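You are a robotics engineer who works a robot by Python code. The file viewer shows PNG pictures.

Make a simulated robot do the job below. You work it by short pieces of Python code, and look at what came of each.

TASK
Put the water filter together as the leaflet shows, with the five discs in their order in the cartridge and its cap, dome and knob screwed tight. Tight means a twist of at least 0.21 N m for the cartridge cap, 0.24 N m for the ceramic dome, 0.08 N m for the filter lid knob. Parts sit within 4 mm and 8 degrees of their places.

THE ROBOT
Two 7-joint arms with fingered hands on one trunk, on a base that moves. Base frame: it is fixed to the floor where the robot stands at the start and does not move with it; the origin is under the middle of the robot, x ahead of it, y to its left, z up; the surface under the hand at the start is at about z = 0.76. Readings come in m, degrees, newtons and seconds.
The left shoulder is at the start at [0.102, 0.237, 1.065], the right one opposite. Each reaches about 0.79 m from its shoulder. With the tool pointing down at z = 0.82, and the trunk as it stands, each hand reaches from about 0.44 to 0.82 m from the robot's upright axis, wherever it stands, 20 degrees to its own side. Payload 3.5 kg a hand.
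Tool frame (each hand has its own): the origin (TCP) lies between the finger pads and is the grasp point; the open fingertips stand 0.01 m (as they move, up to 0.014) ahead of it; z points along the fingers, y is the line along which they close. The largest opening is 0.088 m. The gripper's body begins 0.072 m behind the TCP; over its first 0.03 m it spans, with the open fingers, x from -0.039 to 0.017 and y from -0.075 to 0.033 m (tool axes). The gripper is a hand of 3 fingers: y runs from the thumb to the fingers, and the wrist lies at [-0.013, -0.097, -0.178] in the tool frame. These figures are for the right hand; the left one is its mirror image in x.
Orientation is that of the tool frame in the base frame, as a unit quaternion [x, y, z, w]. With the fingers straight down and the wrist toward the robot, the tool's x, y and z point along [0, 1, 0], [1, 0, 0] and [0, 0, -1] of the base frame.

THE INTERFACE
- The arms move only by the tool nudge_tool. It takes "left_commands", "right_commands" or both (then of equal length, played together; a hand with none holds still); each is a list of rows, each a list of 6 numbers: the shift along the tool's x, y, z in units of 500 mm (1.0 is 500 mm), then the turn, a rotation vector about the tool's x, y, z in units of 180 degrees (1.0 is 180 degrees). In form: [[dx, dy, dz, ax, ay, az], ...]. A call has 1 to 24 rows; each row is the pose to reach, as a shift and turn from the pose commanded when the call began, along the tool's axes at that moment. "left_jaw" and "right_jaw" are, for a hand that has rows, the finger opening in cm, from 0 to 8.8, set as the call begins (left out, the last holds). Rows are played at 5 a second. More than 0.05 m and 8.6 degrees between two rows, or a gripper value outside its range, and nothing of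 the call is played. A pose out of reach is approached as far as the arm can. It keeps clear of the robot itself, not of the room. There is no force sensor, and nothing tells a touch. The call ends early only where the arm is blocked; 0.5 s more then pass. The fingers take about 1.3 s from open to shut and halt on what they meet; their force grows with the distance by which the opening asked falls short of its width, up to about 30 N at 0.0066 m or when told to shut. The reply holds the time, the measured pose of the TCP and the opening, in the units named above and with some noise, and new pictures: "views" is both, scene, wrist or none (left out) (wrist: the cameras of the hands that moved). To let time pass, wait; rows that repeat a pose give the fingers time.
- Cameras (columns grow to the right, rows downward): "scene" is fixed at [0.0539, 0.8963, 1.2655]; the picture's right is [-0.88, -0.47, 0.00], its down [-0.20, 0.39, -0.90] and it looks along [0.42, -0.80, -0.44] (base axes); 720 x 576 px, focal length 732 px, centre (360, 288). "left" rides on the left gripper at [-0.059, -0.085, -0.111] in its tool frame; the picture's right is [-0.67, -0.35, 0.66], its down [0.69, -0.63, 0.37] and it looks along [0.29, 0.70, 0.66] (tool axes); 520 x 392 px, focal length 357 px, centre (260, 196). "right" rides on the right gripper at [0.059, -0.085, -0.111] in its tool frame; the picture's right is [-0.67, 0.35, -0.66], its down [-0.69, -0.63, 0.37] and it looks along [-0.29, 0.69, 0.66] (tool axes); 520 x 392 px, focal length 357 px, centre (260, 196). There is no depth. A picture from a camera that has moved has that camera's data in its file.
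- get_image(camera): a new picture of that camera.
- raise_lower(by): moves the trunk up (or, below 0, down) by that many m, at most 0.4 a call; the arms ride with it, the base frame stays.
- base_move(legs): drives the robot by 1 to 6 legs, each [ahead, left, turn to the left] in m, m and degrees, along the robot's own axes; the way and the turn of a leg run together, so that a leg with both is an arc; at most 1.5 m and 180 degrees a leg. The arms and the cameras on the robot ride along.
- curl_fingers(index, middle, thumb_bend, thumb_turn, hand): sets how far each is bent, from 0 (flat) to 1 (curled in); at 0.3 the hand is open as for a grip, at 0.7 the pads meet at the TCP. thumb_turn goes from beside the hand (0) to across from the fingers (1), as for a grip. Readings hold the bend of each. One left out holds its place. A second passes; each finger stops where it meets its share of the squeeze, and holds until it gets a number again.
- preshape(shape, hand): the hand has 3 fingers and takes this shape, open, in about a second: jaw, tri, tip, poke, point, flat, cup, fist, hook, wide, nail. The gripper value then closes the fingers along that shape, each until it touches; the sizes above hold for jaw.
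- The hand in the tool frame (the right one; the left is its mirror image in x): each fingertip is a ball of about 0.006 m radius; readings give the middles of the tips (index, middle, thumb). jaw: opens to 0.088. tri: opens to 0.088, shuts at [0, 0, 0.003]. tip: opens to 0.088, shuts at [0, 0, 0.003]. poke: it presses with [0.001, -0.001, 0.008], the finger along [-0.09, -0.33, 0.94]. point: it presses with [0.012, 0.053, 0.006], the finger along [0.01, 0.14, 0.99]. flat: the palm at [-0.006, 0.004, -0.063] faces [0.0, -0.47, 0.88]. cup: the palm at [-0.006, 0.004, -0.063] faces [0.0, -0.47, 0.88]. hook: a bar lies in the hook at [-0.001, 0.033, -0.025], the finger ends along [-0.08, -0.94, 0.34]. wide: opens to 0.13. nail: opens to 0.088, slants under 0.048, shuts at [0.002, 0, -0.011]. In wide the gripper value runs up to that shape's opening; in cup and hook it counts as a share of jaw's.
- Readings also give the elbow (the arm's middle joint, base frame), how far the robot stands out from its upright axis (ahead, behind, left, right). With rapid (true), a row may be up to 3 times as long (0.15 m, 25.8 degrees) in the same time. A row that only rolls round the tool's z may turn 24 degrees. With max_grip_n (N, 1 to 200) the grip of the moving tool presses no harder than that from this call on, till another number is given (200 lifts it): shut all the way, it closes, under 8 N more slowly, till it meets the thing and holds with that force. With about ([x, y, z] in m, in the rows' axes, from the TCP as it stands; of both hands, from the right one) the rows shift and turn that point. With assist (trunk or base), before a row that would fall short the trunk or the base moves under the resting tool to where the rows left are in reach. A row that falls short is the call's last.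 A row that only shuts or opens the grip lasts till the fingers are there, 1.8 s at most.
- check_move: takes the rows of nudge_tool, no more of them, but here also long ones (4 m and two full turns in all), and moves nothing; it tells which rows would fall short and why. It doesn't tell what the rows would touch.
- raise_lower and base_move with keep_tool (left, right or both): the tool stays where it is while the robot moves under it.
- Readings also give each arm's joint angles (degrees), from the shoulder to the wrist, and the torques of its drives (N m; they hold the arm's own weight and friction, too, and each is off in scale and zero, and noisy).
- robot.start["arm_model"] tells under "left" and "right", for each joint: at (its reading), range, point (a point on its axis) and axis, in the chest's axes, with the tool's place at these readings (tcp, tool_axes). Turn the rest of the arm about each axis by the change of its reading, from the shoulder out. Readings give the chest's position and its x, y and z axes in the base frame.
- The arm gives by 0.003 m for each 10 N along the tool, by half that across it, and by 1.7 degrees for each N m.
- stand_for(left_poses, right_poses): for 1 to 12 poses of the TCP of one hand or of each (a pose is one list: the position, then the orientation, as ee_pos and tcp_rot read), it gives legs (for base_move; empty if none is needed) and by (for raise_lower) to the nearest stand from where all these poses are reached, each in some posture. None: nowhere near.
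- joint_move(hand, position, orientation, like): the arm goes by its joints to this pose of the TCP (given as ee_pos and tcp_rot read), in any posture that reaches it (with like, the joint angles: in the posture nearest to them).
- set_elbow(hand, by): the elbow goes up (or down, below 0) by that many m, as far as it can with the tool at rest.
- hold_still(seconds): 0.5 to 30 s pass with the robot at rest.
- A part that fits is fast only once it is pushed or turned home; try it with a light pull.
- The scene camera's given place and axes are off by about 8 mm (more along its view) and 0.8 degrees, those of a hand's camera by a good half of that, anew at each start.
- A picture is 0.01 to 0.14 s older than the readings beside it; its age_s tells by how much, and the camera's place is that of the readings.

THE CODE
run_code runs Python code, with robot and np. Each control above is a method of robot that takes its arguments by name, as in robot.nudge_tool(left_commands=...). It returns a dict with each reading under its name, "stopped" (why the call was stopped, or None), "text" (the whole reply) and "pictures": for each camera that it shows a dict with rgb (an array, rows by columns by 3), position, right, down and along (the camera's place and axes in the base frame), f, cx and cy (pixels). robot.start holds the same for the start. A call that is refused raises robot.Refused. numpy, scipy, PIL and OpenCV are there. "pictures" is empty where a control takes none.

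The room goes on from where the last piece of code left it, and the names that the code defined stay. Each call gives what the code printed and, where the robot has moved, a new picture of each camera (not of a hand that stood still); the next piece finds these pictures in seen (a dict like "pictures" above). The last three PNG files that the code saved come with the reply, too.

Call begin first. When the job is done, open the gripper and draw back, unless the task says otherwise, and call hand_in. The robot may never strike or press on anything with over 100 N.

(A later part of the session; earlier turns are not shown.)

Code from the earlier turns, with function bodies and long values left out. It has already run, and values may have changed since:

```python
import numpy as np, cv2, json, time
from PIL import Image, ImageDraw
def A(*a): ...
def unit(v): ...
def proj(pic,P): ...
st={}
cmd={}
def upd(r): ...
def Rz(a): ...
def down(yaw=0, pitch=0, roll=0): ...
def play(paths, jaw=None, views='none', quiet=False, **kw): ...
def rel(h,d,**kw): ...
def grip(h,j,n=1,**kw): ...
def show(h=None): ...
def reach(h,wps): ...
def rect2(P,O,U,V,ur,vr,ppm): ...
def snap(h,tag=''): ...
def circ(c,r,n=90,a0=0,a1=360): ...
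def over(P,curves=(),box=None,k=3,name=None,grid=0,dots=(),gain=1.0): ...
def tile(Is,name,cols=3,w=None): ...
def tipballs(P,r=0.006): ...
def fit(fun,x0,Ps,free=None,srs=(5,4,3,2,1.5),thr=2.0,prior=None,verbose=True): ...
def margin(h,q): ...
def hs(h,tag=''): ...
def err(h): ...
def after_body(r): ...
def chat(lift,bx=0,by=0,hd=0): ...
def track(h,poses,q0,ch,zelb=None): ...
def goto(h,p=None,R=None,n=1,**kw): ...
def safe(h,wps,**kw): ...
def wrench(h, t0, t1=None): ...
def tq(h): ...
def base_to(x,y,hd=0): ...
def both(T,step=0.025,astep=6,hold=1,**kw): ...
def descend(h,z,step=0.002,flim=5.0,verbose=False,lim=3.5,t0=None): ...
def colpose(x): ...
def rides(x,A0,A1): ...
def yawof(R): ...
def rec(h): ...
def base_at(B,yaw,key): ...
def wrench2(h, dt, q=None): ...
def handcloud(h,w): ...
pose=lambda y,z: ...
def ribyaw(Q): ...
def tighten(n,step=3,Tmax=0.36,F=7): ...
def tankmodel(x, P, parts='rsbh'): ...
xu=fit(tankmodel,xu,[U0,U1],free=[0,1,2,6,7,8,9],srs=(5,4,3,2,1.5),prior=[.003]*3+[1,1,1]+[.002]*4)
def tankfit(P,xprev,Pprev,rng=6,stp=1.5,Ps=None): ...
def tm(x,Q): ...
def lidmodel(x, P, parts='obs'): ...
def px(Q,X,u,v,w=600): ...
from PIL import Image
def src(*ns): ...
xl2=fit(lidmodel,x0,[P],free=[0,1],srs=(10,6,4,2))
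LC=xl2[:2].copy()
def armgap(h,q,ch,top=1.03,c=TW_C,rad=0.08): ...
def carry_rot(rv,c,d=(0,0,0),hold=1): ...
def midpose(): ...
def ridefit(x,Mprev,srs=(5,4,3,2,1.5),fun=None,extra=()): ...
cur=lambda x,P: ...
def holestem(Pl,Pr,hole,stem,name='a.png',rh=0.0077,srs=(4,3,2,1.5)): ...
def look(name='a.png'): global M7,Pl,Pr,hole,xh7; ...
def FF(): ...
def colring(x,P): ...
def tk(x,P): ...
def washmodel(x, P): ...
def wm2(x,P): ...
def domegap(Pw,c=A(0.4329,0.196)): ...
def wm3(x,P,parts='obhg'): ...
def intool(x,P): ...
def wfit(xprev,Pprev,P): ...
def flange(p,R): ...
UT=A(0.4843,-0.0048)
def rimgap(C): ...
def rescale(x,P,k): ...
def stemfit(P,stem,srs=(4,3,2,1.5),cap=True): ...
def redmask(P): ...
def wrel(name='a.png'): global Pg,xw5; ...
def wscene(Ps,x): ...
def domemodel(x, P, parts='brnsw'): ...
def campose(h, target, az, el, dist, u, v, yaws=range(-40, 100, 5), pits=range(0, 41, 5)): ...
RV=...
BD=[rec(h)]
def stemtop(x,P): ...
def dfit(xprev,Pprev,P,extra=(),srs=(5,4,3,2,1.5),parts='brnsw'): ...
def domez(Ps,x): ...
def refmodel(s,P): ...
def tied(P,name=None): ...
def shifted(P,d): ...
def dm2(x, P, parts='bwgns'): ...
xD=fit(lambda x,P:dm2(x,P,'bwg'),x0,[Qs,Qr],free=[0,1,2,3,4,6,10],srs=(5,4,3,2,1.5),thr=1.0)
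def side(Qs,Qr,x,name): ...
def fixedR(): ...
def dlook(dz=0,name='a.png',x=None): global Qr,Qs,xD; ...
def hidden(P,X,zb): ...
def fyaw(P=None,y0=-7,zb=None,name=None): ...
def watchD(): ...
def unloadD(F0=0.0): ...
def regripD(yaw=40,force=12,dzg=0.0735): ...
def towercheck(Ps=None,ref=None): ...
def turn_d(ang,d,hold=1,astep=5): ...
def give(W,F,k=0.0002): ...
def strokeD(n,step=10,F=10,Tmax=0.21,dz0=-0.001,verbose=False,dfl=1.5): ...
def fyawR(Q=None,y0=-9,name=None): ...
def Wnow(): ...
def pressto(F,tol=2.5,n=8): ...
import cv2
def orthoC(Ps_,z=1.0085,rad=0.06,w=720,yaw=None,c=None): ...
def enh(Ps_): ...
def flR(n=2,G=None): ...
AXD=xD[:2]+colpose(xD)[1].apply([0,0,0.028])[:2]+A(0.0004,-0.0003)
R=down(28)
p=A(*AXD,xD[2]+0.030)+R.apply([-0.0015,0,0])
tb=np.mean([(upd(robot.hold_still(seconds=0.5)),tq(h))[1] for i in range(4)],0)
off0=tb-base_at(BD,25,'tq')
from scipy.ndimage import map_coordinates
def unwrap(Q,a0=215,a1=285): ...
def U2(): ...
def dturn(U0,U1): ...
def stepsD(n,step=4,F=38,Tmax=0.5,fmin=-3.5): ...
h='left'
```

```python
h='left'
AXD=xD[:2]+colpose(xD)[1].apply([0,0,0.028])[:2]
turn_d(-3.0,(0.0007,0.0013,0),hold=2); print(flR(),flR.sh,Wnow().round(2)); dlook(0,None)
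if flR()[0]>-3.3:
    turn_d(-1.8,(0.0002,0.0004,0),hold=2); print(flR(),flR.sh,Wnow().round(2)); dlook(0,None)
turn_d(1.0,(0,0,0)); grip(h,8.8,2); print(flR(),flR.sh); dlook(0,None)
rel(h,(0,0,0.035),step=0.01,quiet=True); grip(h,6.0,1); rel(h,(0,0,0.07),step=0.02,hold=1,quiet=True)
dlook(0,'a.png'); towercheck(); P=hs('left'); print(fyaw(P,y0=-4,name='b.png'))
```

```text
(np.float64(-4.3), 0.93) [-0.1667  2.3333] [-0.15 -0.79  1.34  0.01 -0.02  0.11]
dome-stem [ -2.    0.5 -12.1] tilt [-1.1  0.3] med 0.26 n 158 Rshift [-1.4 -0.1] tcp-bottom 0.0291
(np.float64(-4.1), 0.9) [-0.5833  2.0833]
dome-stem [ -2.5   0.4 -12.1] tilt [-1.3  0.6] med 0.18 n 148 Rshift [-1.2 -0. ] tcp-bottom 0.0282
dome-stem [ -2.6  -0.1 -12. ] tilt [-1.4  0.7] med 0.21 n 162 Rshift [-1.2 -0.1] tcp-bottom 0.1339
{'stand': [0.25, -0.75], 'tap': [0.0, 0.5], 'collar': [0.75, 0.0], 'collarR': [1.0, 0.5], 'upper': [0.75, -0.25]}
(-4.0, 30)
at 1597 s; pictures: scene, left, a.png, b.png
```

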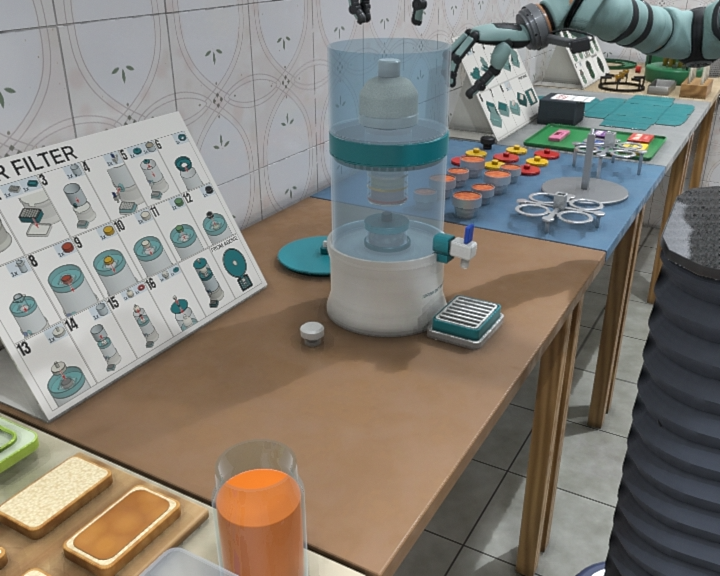

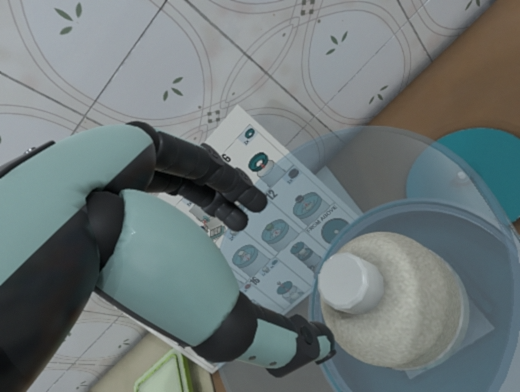

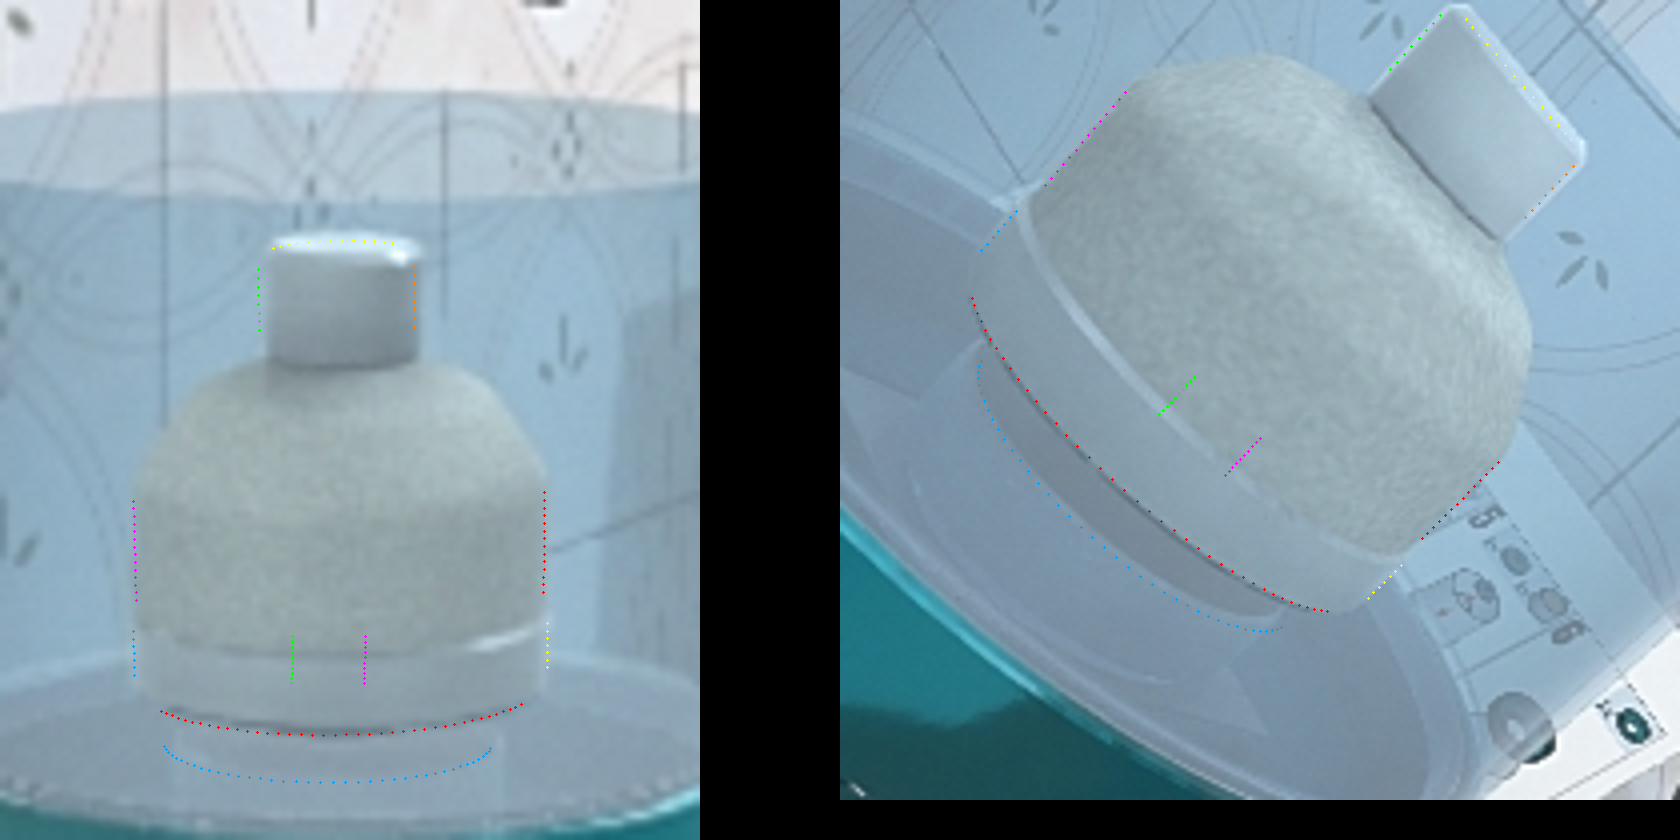

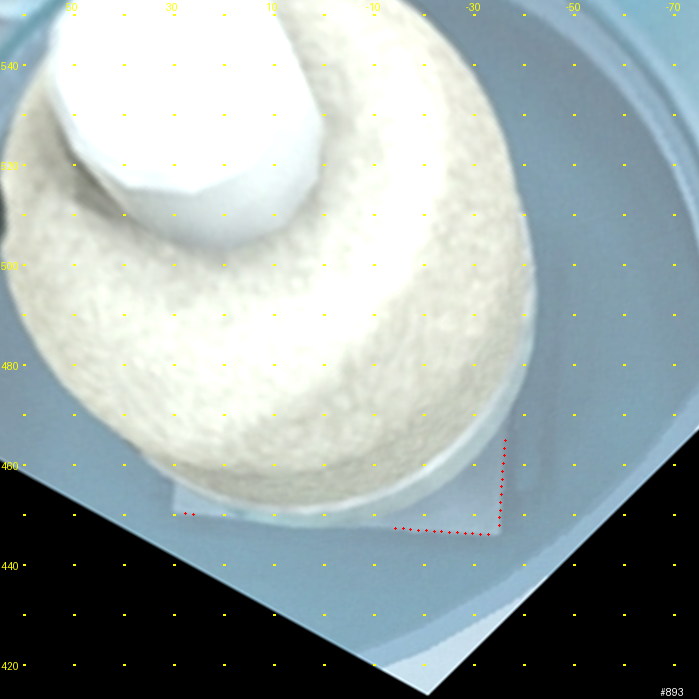

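```python
safe('left',[(A(0.45,0.22,1.19),down(-30))])
pV2,RV2=campose('right',A(0.483,-0.004,0.95),-150,12,0.36,150,130)
Cw=pV2+RV2.apply(handcloud('right',0.02)); print((np.hypot(*(Cw[:,:2]-UT).T)-0.08).min(),np.linalg.norm(Cw-A(0.35,0.005,0.92),axis=1).min(),Cw[:,2].min(),reach('right',[(pV2,RV2)]))
```

```text
yaw,pitch,u,v [ 25.  35. 144. 112.] tcp [ 0.324 -0.177  0.983]
0.11848954306143865 0.17172851452427298 0.957933516991559 (True, 'every row is in reach\nright fingertips at the last pose, as now bent (base frame): [[0.335, -0.166, 0.99], [0.341, -0.179, 0.99], [0.313, -0.182, 0.971]]')
at 1599 s; pictures: scene, left
```

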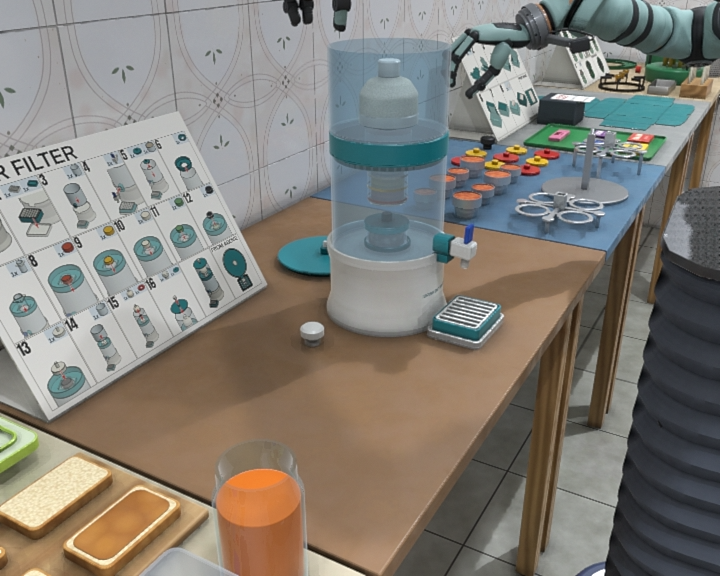

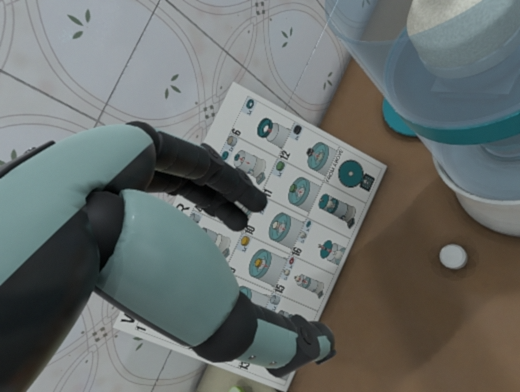

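```python
safe('right',[(A(0.38,-0.19,1.03),RV),(pV2,RV2)]); goto('right',pV2,RV2)
Pr=hs('right'); Ps=snap('scene')
def elev(P,c=A(0.4828,-0.0042),z0=0.75,z1=1.16,half=0.14,ppm=2400,gain=1.2):
    v=unit(np.r_[c-P['position'][:2],0]); e=A(v[1],-v[0],0)
    im,mk,X=rect2(P,A(*c,0),e,A(0,0,1),(-half,half),(z0,z1),ppm)
    I=Image.fromarray(np.clip(im*gain,0,255).astype(np.uint8)); d=ImageDraw.Draw(I)
    for s in(-0.083,0,0.083):
        for z in np.arange(z0,z1,0.01): u=(s+half)*ppm; w=(z1-z)*ppm; d.ellipse([u-1,w-1,u+1,w+1],fill=(255,0,0))
    print('right dir',e.round(2)); return I
tile([elev(Ps),elev(Pr)],'a.png',2)
```

```text
right dir [-0.91 -0.42  0.  ]
right dir [ 0.5  -0.86  0.  ]
at 1603 s; pictures: scene, right, a.png
```

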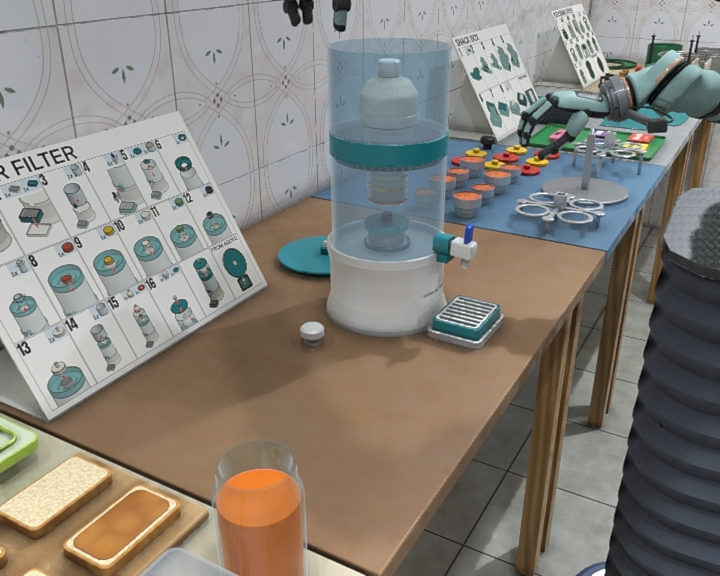

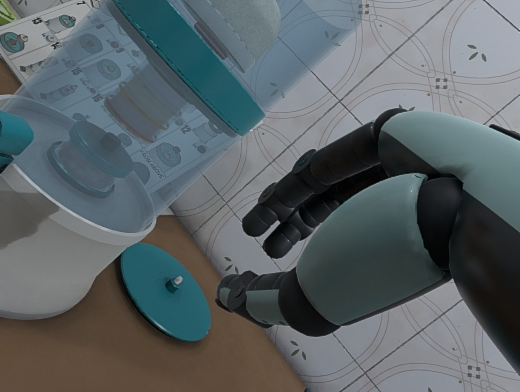

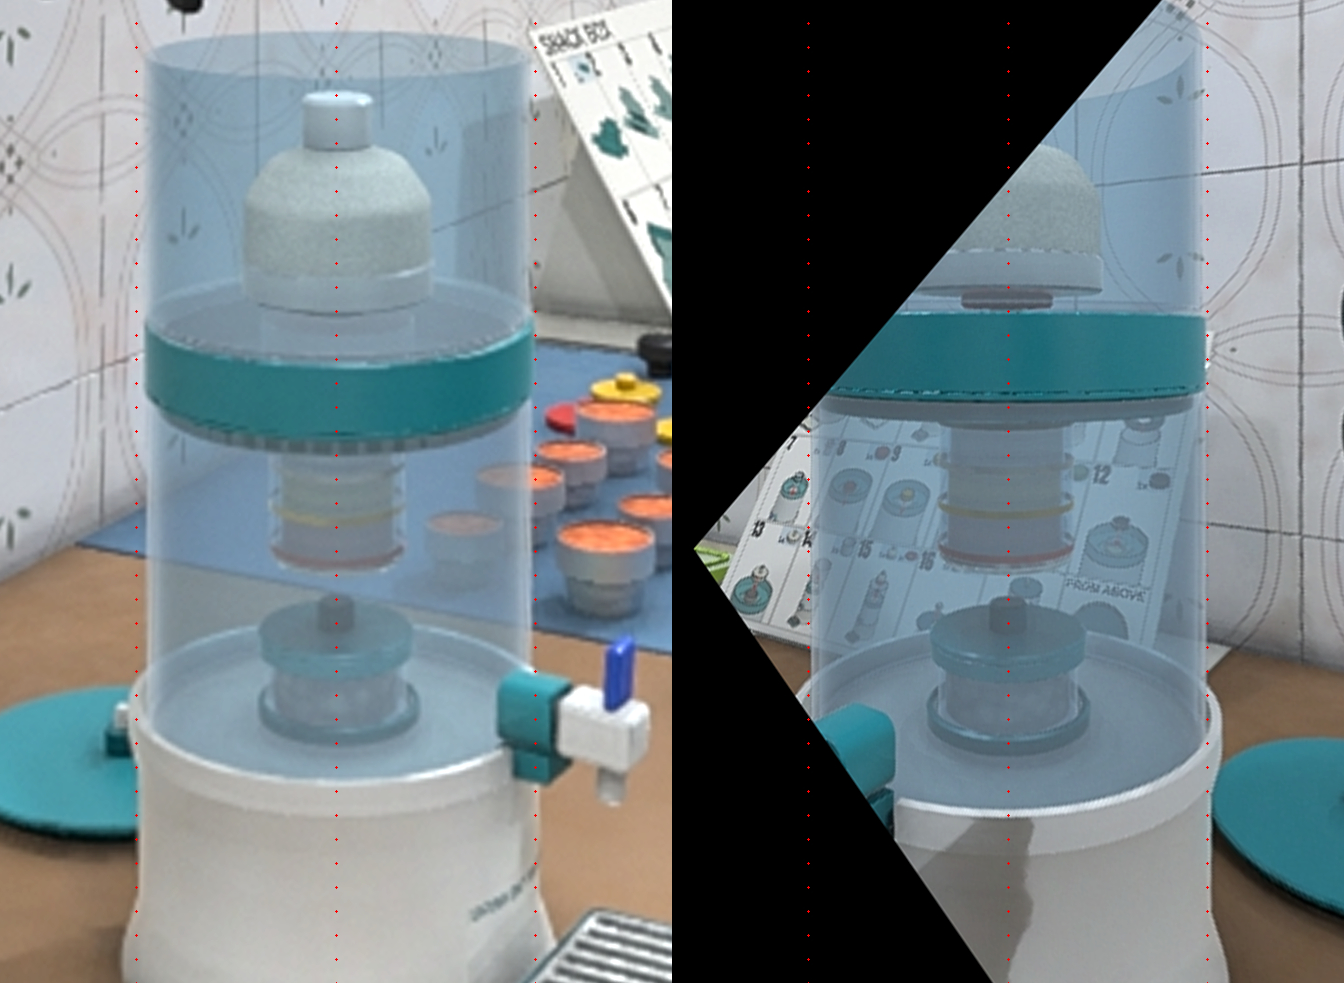

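```python
UT=A(0.4826,-0.0046)
for bx,by,L in [(-0.03,-0.08,0.0),(-0.02,-0.06,0.03),(-0.01,-0.05,0.05),(-0.01,-0.02,0.04),(-0.02,0.0,0.02)]:
    ch=chat(L,bx,by)
    for yw in (45,30):
        seq=[(A(*LC,0.86),down(yw)),(A(*LC,0.78),down(yw)),(A(0.63,-0.17,0.95),down(yw)),(A(0.58,-0.19,1.19),down(yw)),(A(*UT,1.19),down(40)),(A(*UT,1.15),down(40))]
        qs=track('right',seq,A(57,49,-57,74,92,-50,-4),ch)
        if qs is None: print(bx,by,L,yw,'none'); continue
        print(bx,by,L,yw,'margin',np.round([margin('right',q).min() for q in qs]),'q4',np.round([q[3] for q in qs]),'gap',np.round([armgap('right',q,ch,top=1.137)[0] for q in qs],3))
for yw in (45,30,15):
    Cw=A(*LC,0.782)+down(yw).apply(handcloud('right',0.04)); print(yw,(np.hypot(*(Cw[:,:2]-UT).T)-0.085).min())
```

```text
-0.03 -0.08 0.0 45 margin [58. 55. 63. 39. 44. 47.] q4 [62. 57. 75. 63. 75. 82.] gap [0.106 0.106 0.137 0.235 0.152 0.127]
-0.03 -0.08 0.0 30 margin [59. 56. 63. 43. 44. 47.] q4 [68. 63. 81. 69. 75. 82.] gap [0.082 0.082 0.114 0.232 0.151 0.128]
-0.02 -0.06 0.03 45 margin [58. 52. 65. 40. 45. 50.] q4 [61. 54. 76. 70. 84. 90.] gap [0.106 0.106 0.137 0.239 0.159 0.134]
-0.02 -0.06 0.03 30 margin [60. 55. 62. 45. 45. 50.] q4 [68. 60. 82. 76. 84. 90.] gap [0.082 0.082 0.114 0.236 0.16  0.133]
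-0.01 -0.05 0.05 45 margin [58. 50. 66. 41. 47. 50.] q4 [61. 52. 77. 75. 89. 94.] gap [0.106 0.106 0.137 0.243 0.165 0.138]
-0.01 -0.05 0.05 30 margin [60. 54. 61. 46. 47. 50.] q4 [68. 59. 83. 80. 89. 94.] gap [0.082 0.082 0.114 0.238 0.166 0.137]
-0.01 -0.02 0.04 45 margin [62. 56. 65. 38. 43. 46.] q4 [66. 58. 79. 74. 92. 98.] gap [0.106 0.106 0.137 0.237 0.162 0.135]
-0.01 -0.02 0.04 30 margin [65. 60. 59. 43. 43. 46.] q4 [72. 64. 85. 80. 92. 98.] gap [0.082 0.082 0.114 0.234 0.163 0.135]
-0.02 0.0 0.02 45 margin [64. 58. 62. 35. 40. 44.] q4 [67. 60. 78. 69. 90. 96.] gap [0.106 0.106 0.137 0.228 0.154 0.131]
-0.02 0.0 0.02 30 margin [68. 64. 60. 40. 40. 44.] q4 [73. 67. 84. 75. 90. 96.] gap [0.082 0.082 0.114 0.227 0.156 0.13 ]
45 0.04517444122551913
30 0.025429521186076554
15 0.0015532815656975618
at 1603 s; pictures: none, as the robot has not moved
```

```python
Sref3=Ps
both({'left':(A(0.42,0.28,1.19),down(-35)),'right':(A(0.42,-0.28,1.06),down(45))})
after_body(robot.raise_lower(by=-0.12))
base_to(-0.022,-0.017,0); show()
h='right'; Rl=down(45)
safe(h,[(A(0.58,-0.22,0.92),Rl),(A(*LC,0.85),Rl)],jaw=4.0)
goto(h,A(*LC,0.825),Rl)
Pa=hs('right'); xl3=fit(lidmodel,xl2,[Pa],free=[0,1],srs=(6,4,2,1.5))
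xl3b=fit(lambda x,P:lidmodel(x,P,'bs'),xl3,[Pa],free=[0,1],srs=(3,2,1.5))
over(Pa,lidmodel(xl3b,Pa)+tipballs(Pa),k=2,name='a.png')
```

```text
base [-0.0187, -0.0123, -0.5]
left p [0.4604 0.2803 1.0711] err mm [0. 0. 0.] aerr [0. 0. 0.] w 0.0585 q [69.5, 99.0, -34.4, 114.1, 130.0, -78.7, 26.7] elb [0.1555, 0.5018, 1.1738]
right p [ 0.4571 -0.2797  0.9422] err mm [0. 0. 0.] aerr [0. 0. 0.] w 0.0185 q [52.3, 89.8, -34.9, 120.2, 111.4, -63.2, 17.1] elb [0.1696, -0.5395, 1.1171]
   n 72 med 0.38 [ 0.6571 -0.1239  0.768   0.      0.      0.      0.0829  0.003   0.0088  0.0107  0.0041  0.0213]
   n 51 med 0.16 [ 0.6571 -0.124   0.768   0.      0.      0.      0.0829  0.003   0.0088  0.0107  0.0041  0.0213]
at 1613 s; pictures: scene, right, left, a.png
```

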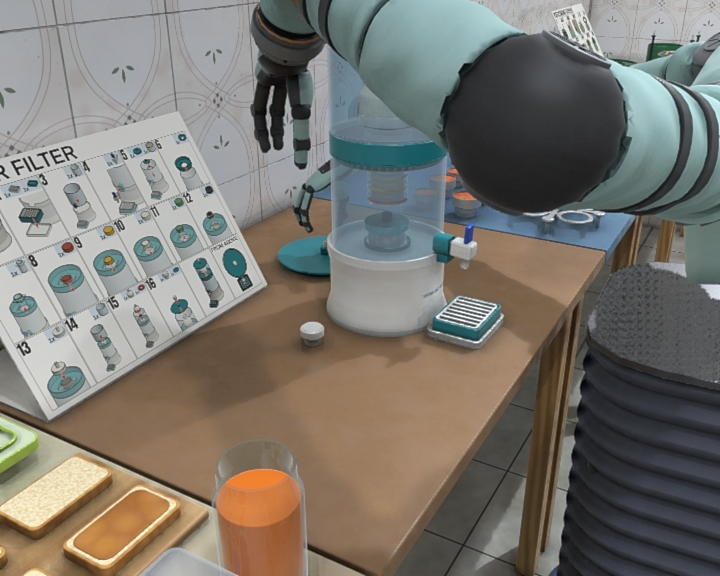

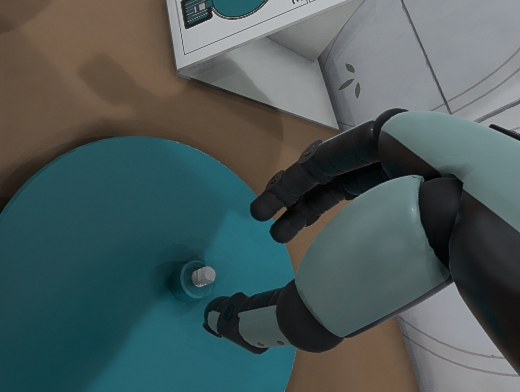

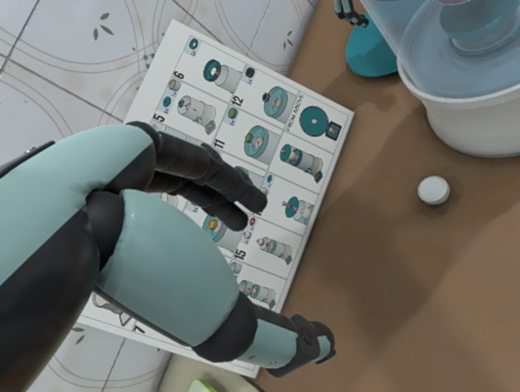

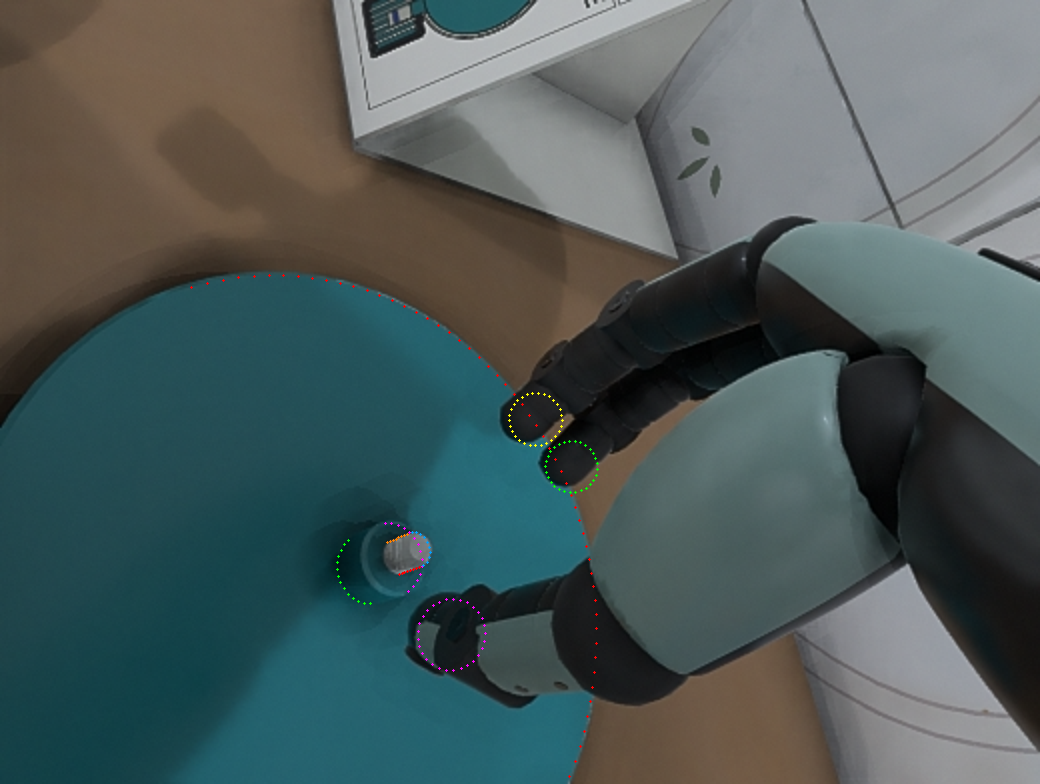

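```python
h='right'; LC=xl3b[:2].copy()
pl=A(*LC,0.787)+Rl.apply([0.0015,0.0003,0])
grip(h,3.2,1); goto(h,pl+[0,0,0.012],Rl); goto(h,pl,Rl)
descend(h,0.779,step=0.0015,flim=2.5,verbose=True)
Pa=hs('right'); xa=fit(lambda x,P:lidmodel(x,P,'bs'),xl3b,[Pa],free=[0,1],srs=(4,3,2,1.5)); print(intool(xa,Pa)[0].round(4))
over(Pa,lidmodel(xa,Pa)+tipballs(Pa),(150,150,350,350),4,name='a.png',gain=1.5)
```

```text
z 0.7855 m 0.7852 e [-0.7 -0.5 -0.3] a [-0.06  0.15  0.08] F [-0. -0. -0.] w 0.0321
  z 0.7840 m 0.7850 e [0.6 1.2 1. ] a [-0.06  0.15 -0.18] F [-2.1 -1.  -0.4] w 0.0321
  z 0.7825 m 0.7821 e [-0.9 -0.4 -0.4] a [-0.06  0.15 -0.18] F [-3.3 -1.2  0.7] w 0.0321
  z 0.7810 m 0.7820 e [-0.  -0.1  1. ] a [0.04 0.11 0.08] F [2.  0.9 1.2] w 0.0321
  z 0.7795 m 0.7817 e [0.2 0.1 2.2] a [ 0.04  0.11 -0.18] F [-4.9 -1.9  5.9] w 0.0328
CONTACT z 0.7795 meas [ 0.6564 -0.1226  0.7817] e [0.2 0.1 2.2] a [ 0.04  0.11 -0.18] F [-4.9 -1.9  5.9] T [ 0.17 -0.94 -0.42]
   n 34 med 0.30 [ 0.6578 -0.1239  0.768   0.      0.      0.      0.0829  0.003   0.0088  0.0107  0.0041  0.0213]
[-0.0019  0.0001  0.0137]
at 1619 s; pictures: scene, right, a.png
```

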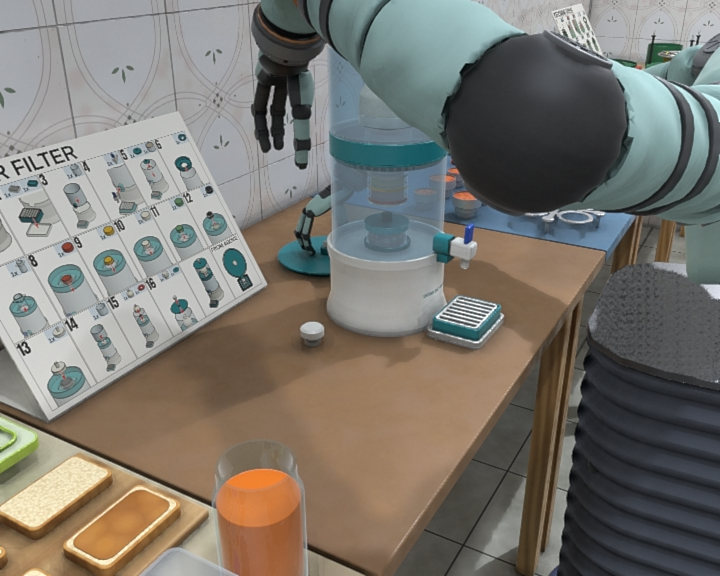

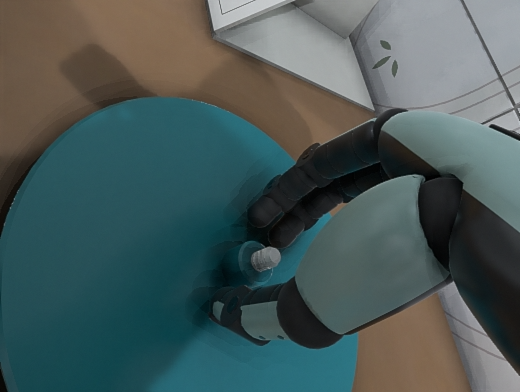

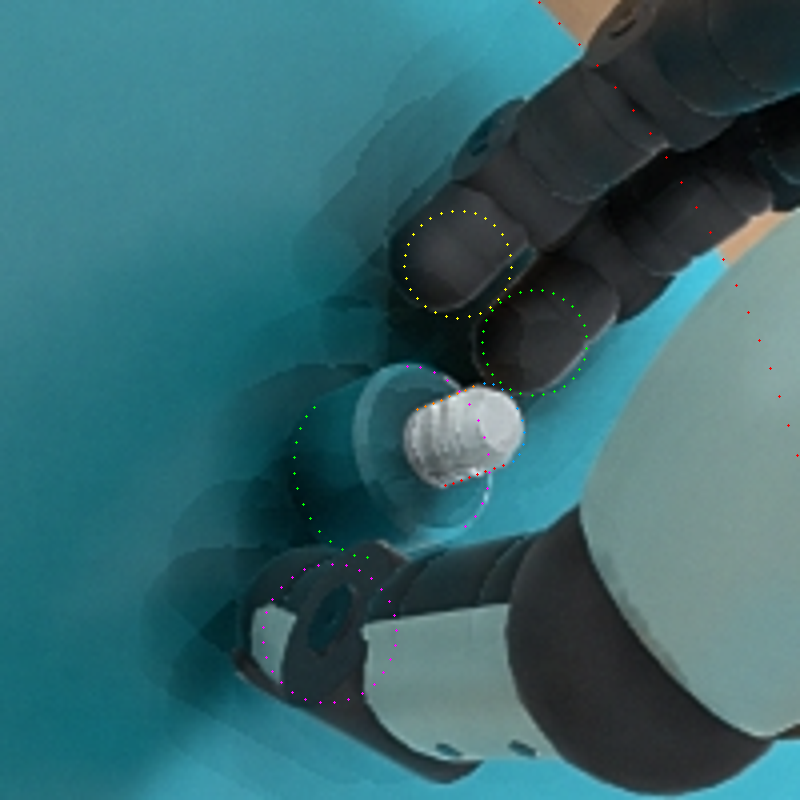

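```python
h='right'
rel(h,(0,0,0.0015),hold=1,quiet=True); t0=tq(h)
grip(h,0,2,max_grip_n=16); print(st['right_grip_width'],st['right_fingertips'])
Pb=hs('right')
def lfit(xprev,Pprev,P,extra=()):
    x=fit(lidmodel,rides(xprev,Pprev['meas'],P['meas']),[P,*extra],free=range(5),srs=(6,4,3,2,1.5),verbose=False,prior=[.003,.003,.003,4,4]+[1]*7)
    c,n=intool(x,P); print('lid',x[:5].round(4),'med %.2f n %d'%(fit.med,fit.n),'tool',c.round(4),n.round(3),'w',st['right_grip_width'],st['right_fingertips']); return x
xb=lfit(xa,Pa,Pb)
rel(h,(0,0,0.014),step=0.005,hold=2,quiet=True); print(wrench(h,t0)[:3].round(1))
Pc=hs('right'); xc=lfit(xb,Pb,Pc)
upd(robot.hold_still(seconds=5)); Pd=hs('right'); xc=lfit(xc,Pc,Pd)
p0,R0_=cmd[h]; play({h:[(p0+A(0,-0.015,0.004),R0_),(p0+A(0,-0.03,0.012),R0_),(p0+A(-0.01,-0.03,0.0),Rz(5)*R0_),(p0+A(-0.005,-0.015,0.012),R0_),(p0,R0_),(p0,R0_)]},quiet=True)
Pe=hs('right'); xc=lfit(xc,Pd,Pe); Ps=snap('scene')
tile([over(Pe,lidmodel(xc,Pe)+tipballs(Pe),(0,60,400,392),2,gain=1.3),over(Ps,lidmodel(xc,Ps),(265,190,345,290),8)],'a.png',2)
```

```text
0.0163 [[0.0047, 0.0135, 0.0032], [-0.0094, 0.0115, 0.003], [0.0, -0.0176, 0.0032]]
lid [ 0.6575 -0.1235  0.7699  0.0276  0.6383] med 0.16 n 68 tool [-0.0014  0.0006  0.0129] [-0.006  0.007 -1.   ] w 0.0163 [[0.0047, 0.0135, 0.0032], [-0.0094, 0.0115, 0.003], [0.0, -0.0176, 0.0032]]
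[-3.4 -1.5 -3.3]
lid [ 0.6551 -0.1226  0.7802  1.063   2.4667] med 0.13 n 58 tool [0.0003 0.0002 0.0138] [-0.042  0.017 -0.999] w 0.0073 [[0.0058, 0.0105, 0.0031], [-0.0083, 0.0094, 0.0041], [0.0016, -0.0116, 0.0032]]
lid [ 0.6551 -0.1223  0.7798  0.8841  1.1229] med 0.12 n 56 tool [0.0006 0.0003 0.0142] [-0.023  0.002 -1.   ] w 0.0077 [[0.0058, 0.0105, 0.0031], [-0.0095, 0.0095, 0.0039], [0.0016, -0.0116, 0.0032]]
lid [ 0.6541 -0.1209  0.7796  0.2437  0.3028] med 0.13 n 53 tool [-0.      0.      0.0138] [-0.008 -0.001 -1.   ] w 0.0083 [[0.0064, 0.0087, 0.0029], [-0.01, 0.0092, 0.0027], [-0.0001, -0.0126, 0.003]]
at 1629 s; pictures: scene, right, a.png
```

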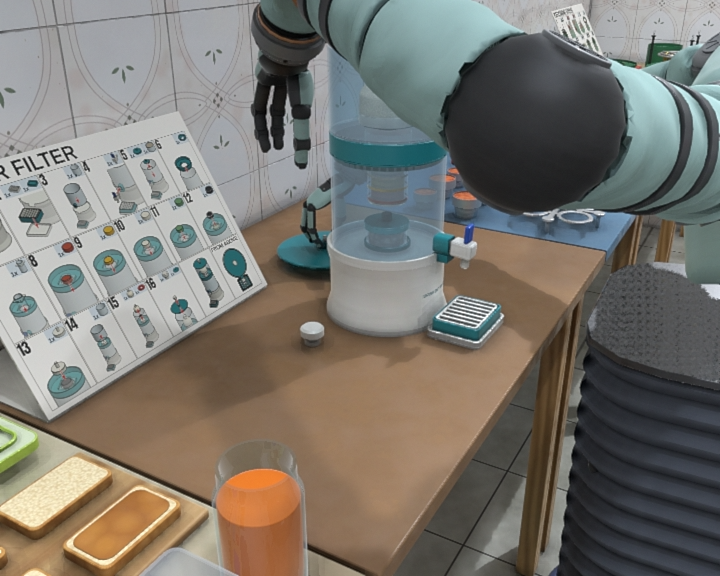

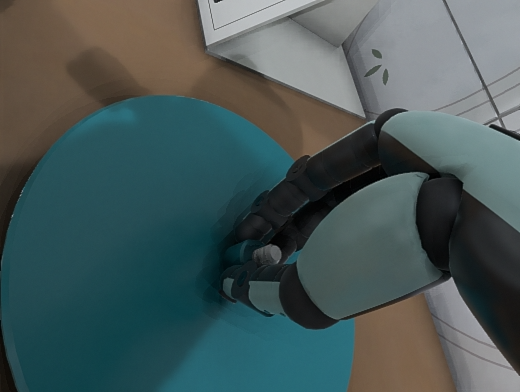

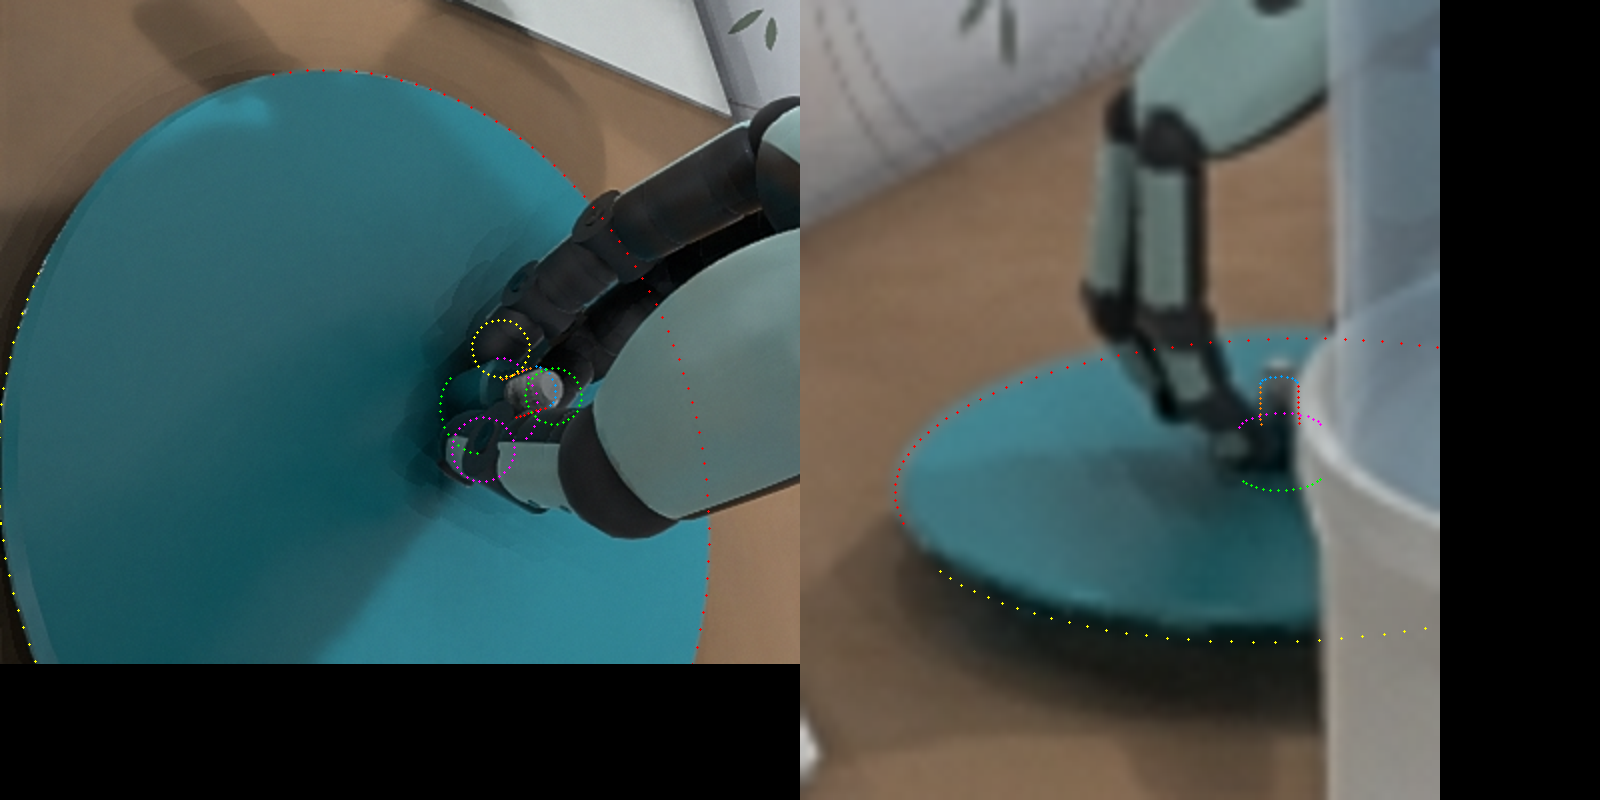

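```python
h='right'
safe('left',[(A(0.50,0.22,0.90),down(-55))],jaw=5.0)
Pf=hs('right'); xc=lfit(xc,Pe,Pf); cl,nl=intool(xc,Pf)
Rt=down(40); pT=A(*UT,0)-Rt.apply(cl)*[1,1,0]
W=[(A(0.645,-0.145,0.86),Rl),(A(0.61,-0.175,1.0),Rl),(A(0.585,-0.185,1.185),Rl),(pT+[0,0,1.185],Rt),(pT+[0,0,1.15],Rt)]
print(reach(h,W)[0],[round(np.hypot(*(w[0][:2]-UT))-0.163,3) for w in W[:3]])
if abs(cl[2]-0.0138)<0.0015:
    safe(h,W[:4],step=0.025,astep=5)
    Pg=hs('right'); xc=lfit(xc,Pf,Pg); print(err(h))
    Ps=snap('scene')
    tile([over(Pg,lidmodel(xc,Pg)+[circ((*UT,1.136),0.080)],(0,60,400,392),2,gain=1.3),over(Ps,lidmodel(xc,Ps)+[circ((*UT,1.136),0.080)],(315,0,465,110),6)],'a.png',2)
```

```text
lid [ 0.6542 -0.121   0.7797  0.2709  0.285 ] med 0.07 n 55 tool [-0.      0.      0.0138] [-0.008 -0.002 -1.   ] w 0.0083 [[0.0064, 0.0087, 0.0029], [-0.01, 0.0092, 0.0027], [-0.0001, -0.0126, 0.003]]
True [np.float64(0.052), np.float64(0.05), np.float64(0.044)]
lid [ 0.4809 -0.0038  1.1701  3.2453 -0.5525] med 0.20 n 64 tool [-0.0003  0.0003  0.0145] [-0.041 -0.038 -0.998] w 0.009 [[0.0039, 0.0093, 0.0019], [-0.01, 0.0092, 0.0027], [-0.0004, -0.0144, 0.0036]]
(array([-2.1447,  0.7939, -0.4   ]), array([ 0.0624, -0.4085, -0.0546]))
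at 1637 s; pictures: scene, right, left, a.png
```

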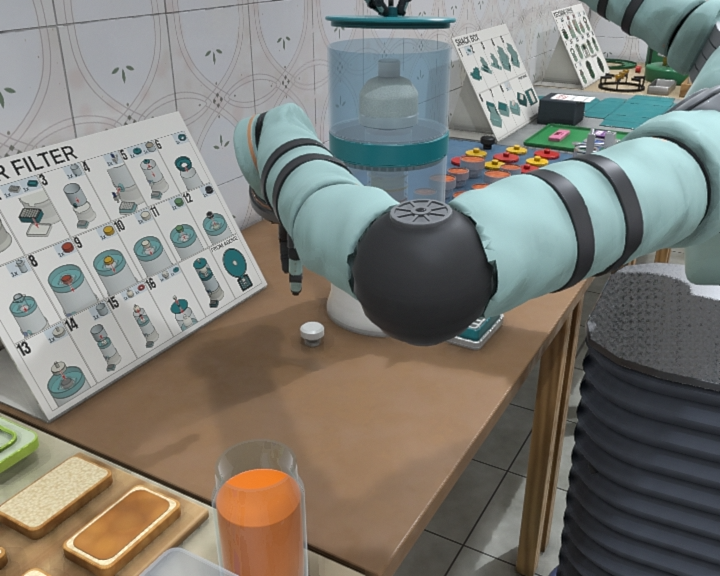

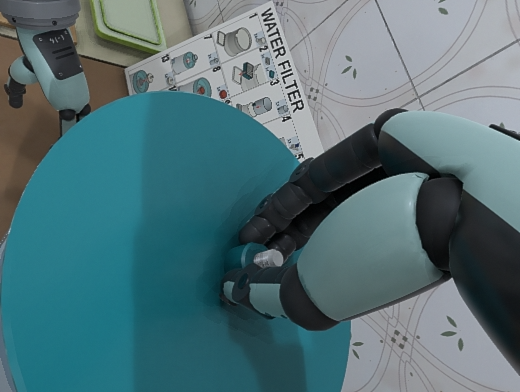

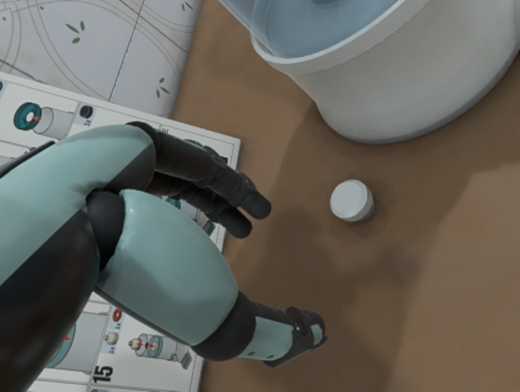

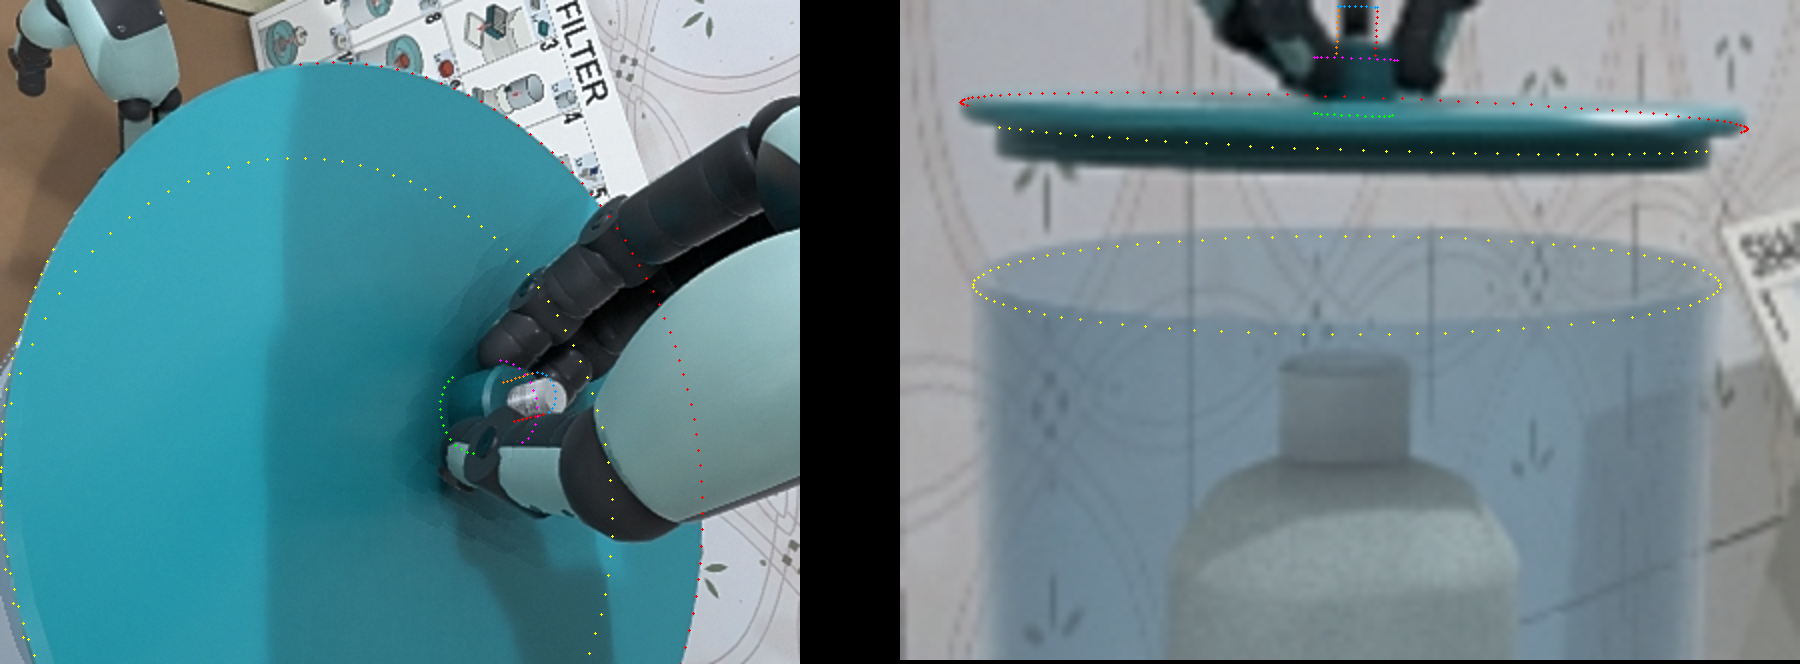

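```python
h='right'
rel(h,(0.0017,0.0003,-0.010),hold=0,quiet=True); rel(h,(0,0,-0.010),hold=2,quiet=True)
def lidside(name='a.png'):
    global xc,Pg
    P=hs('right'); xc=lfit(xc,Pg,P); Pg=P; Ps=snap('scene'); e=A(0.906,0.424,0)
    tk_=fit(lambda x,P:tankmodel([UT[0]+x[0]*e[0],UT[1]+x[0]*e[1],1.137+x[1],0,0,0,*xu[6:10]],P,'s'),[0,0],[Ps],free=[0],srs=(3,2,1.5),verbose=False)
    cv=[circ((*UT,1.028),0.080,200),circ((*UT,1.0),0.080,200)]
    tile([over(P,lidmodel(xc,P)+cv,(0,60,400,392),2,gain=1.3),elev(Ps,c=UT,z0=1.10,z1=1.19,half=0.1,ppm=5000)],name,1); return Ps
Ps=lidside(); print(err(h))
```

```text
lid [ 0.4827 -0.0032  1.149   3.1562 -0.5055] med 0.14 n 62 tool [-0.0004 -0.0001  0.0144] [-0.038 -0.037 -0.999] w 0.009 [[0.0059, 0.0093, 0.0029], [-0.01, 0.0092, 0.0027], [-0.0004, -0.0144, 0.0036]]
right dir [-0.91 -0.42  0.  ]
(array([-1.7447,  1.3939, -1.6   ]), array([ 0.1109, -0.3046, -0.0546]))
at 1639 s; pictures: scene, right, a.png
```

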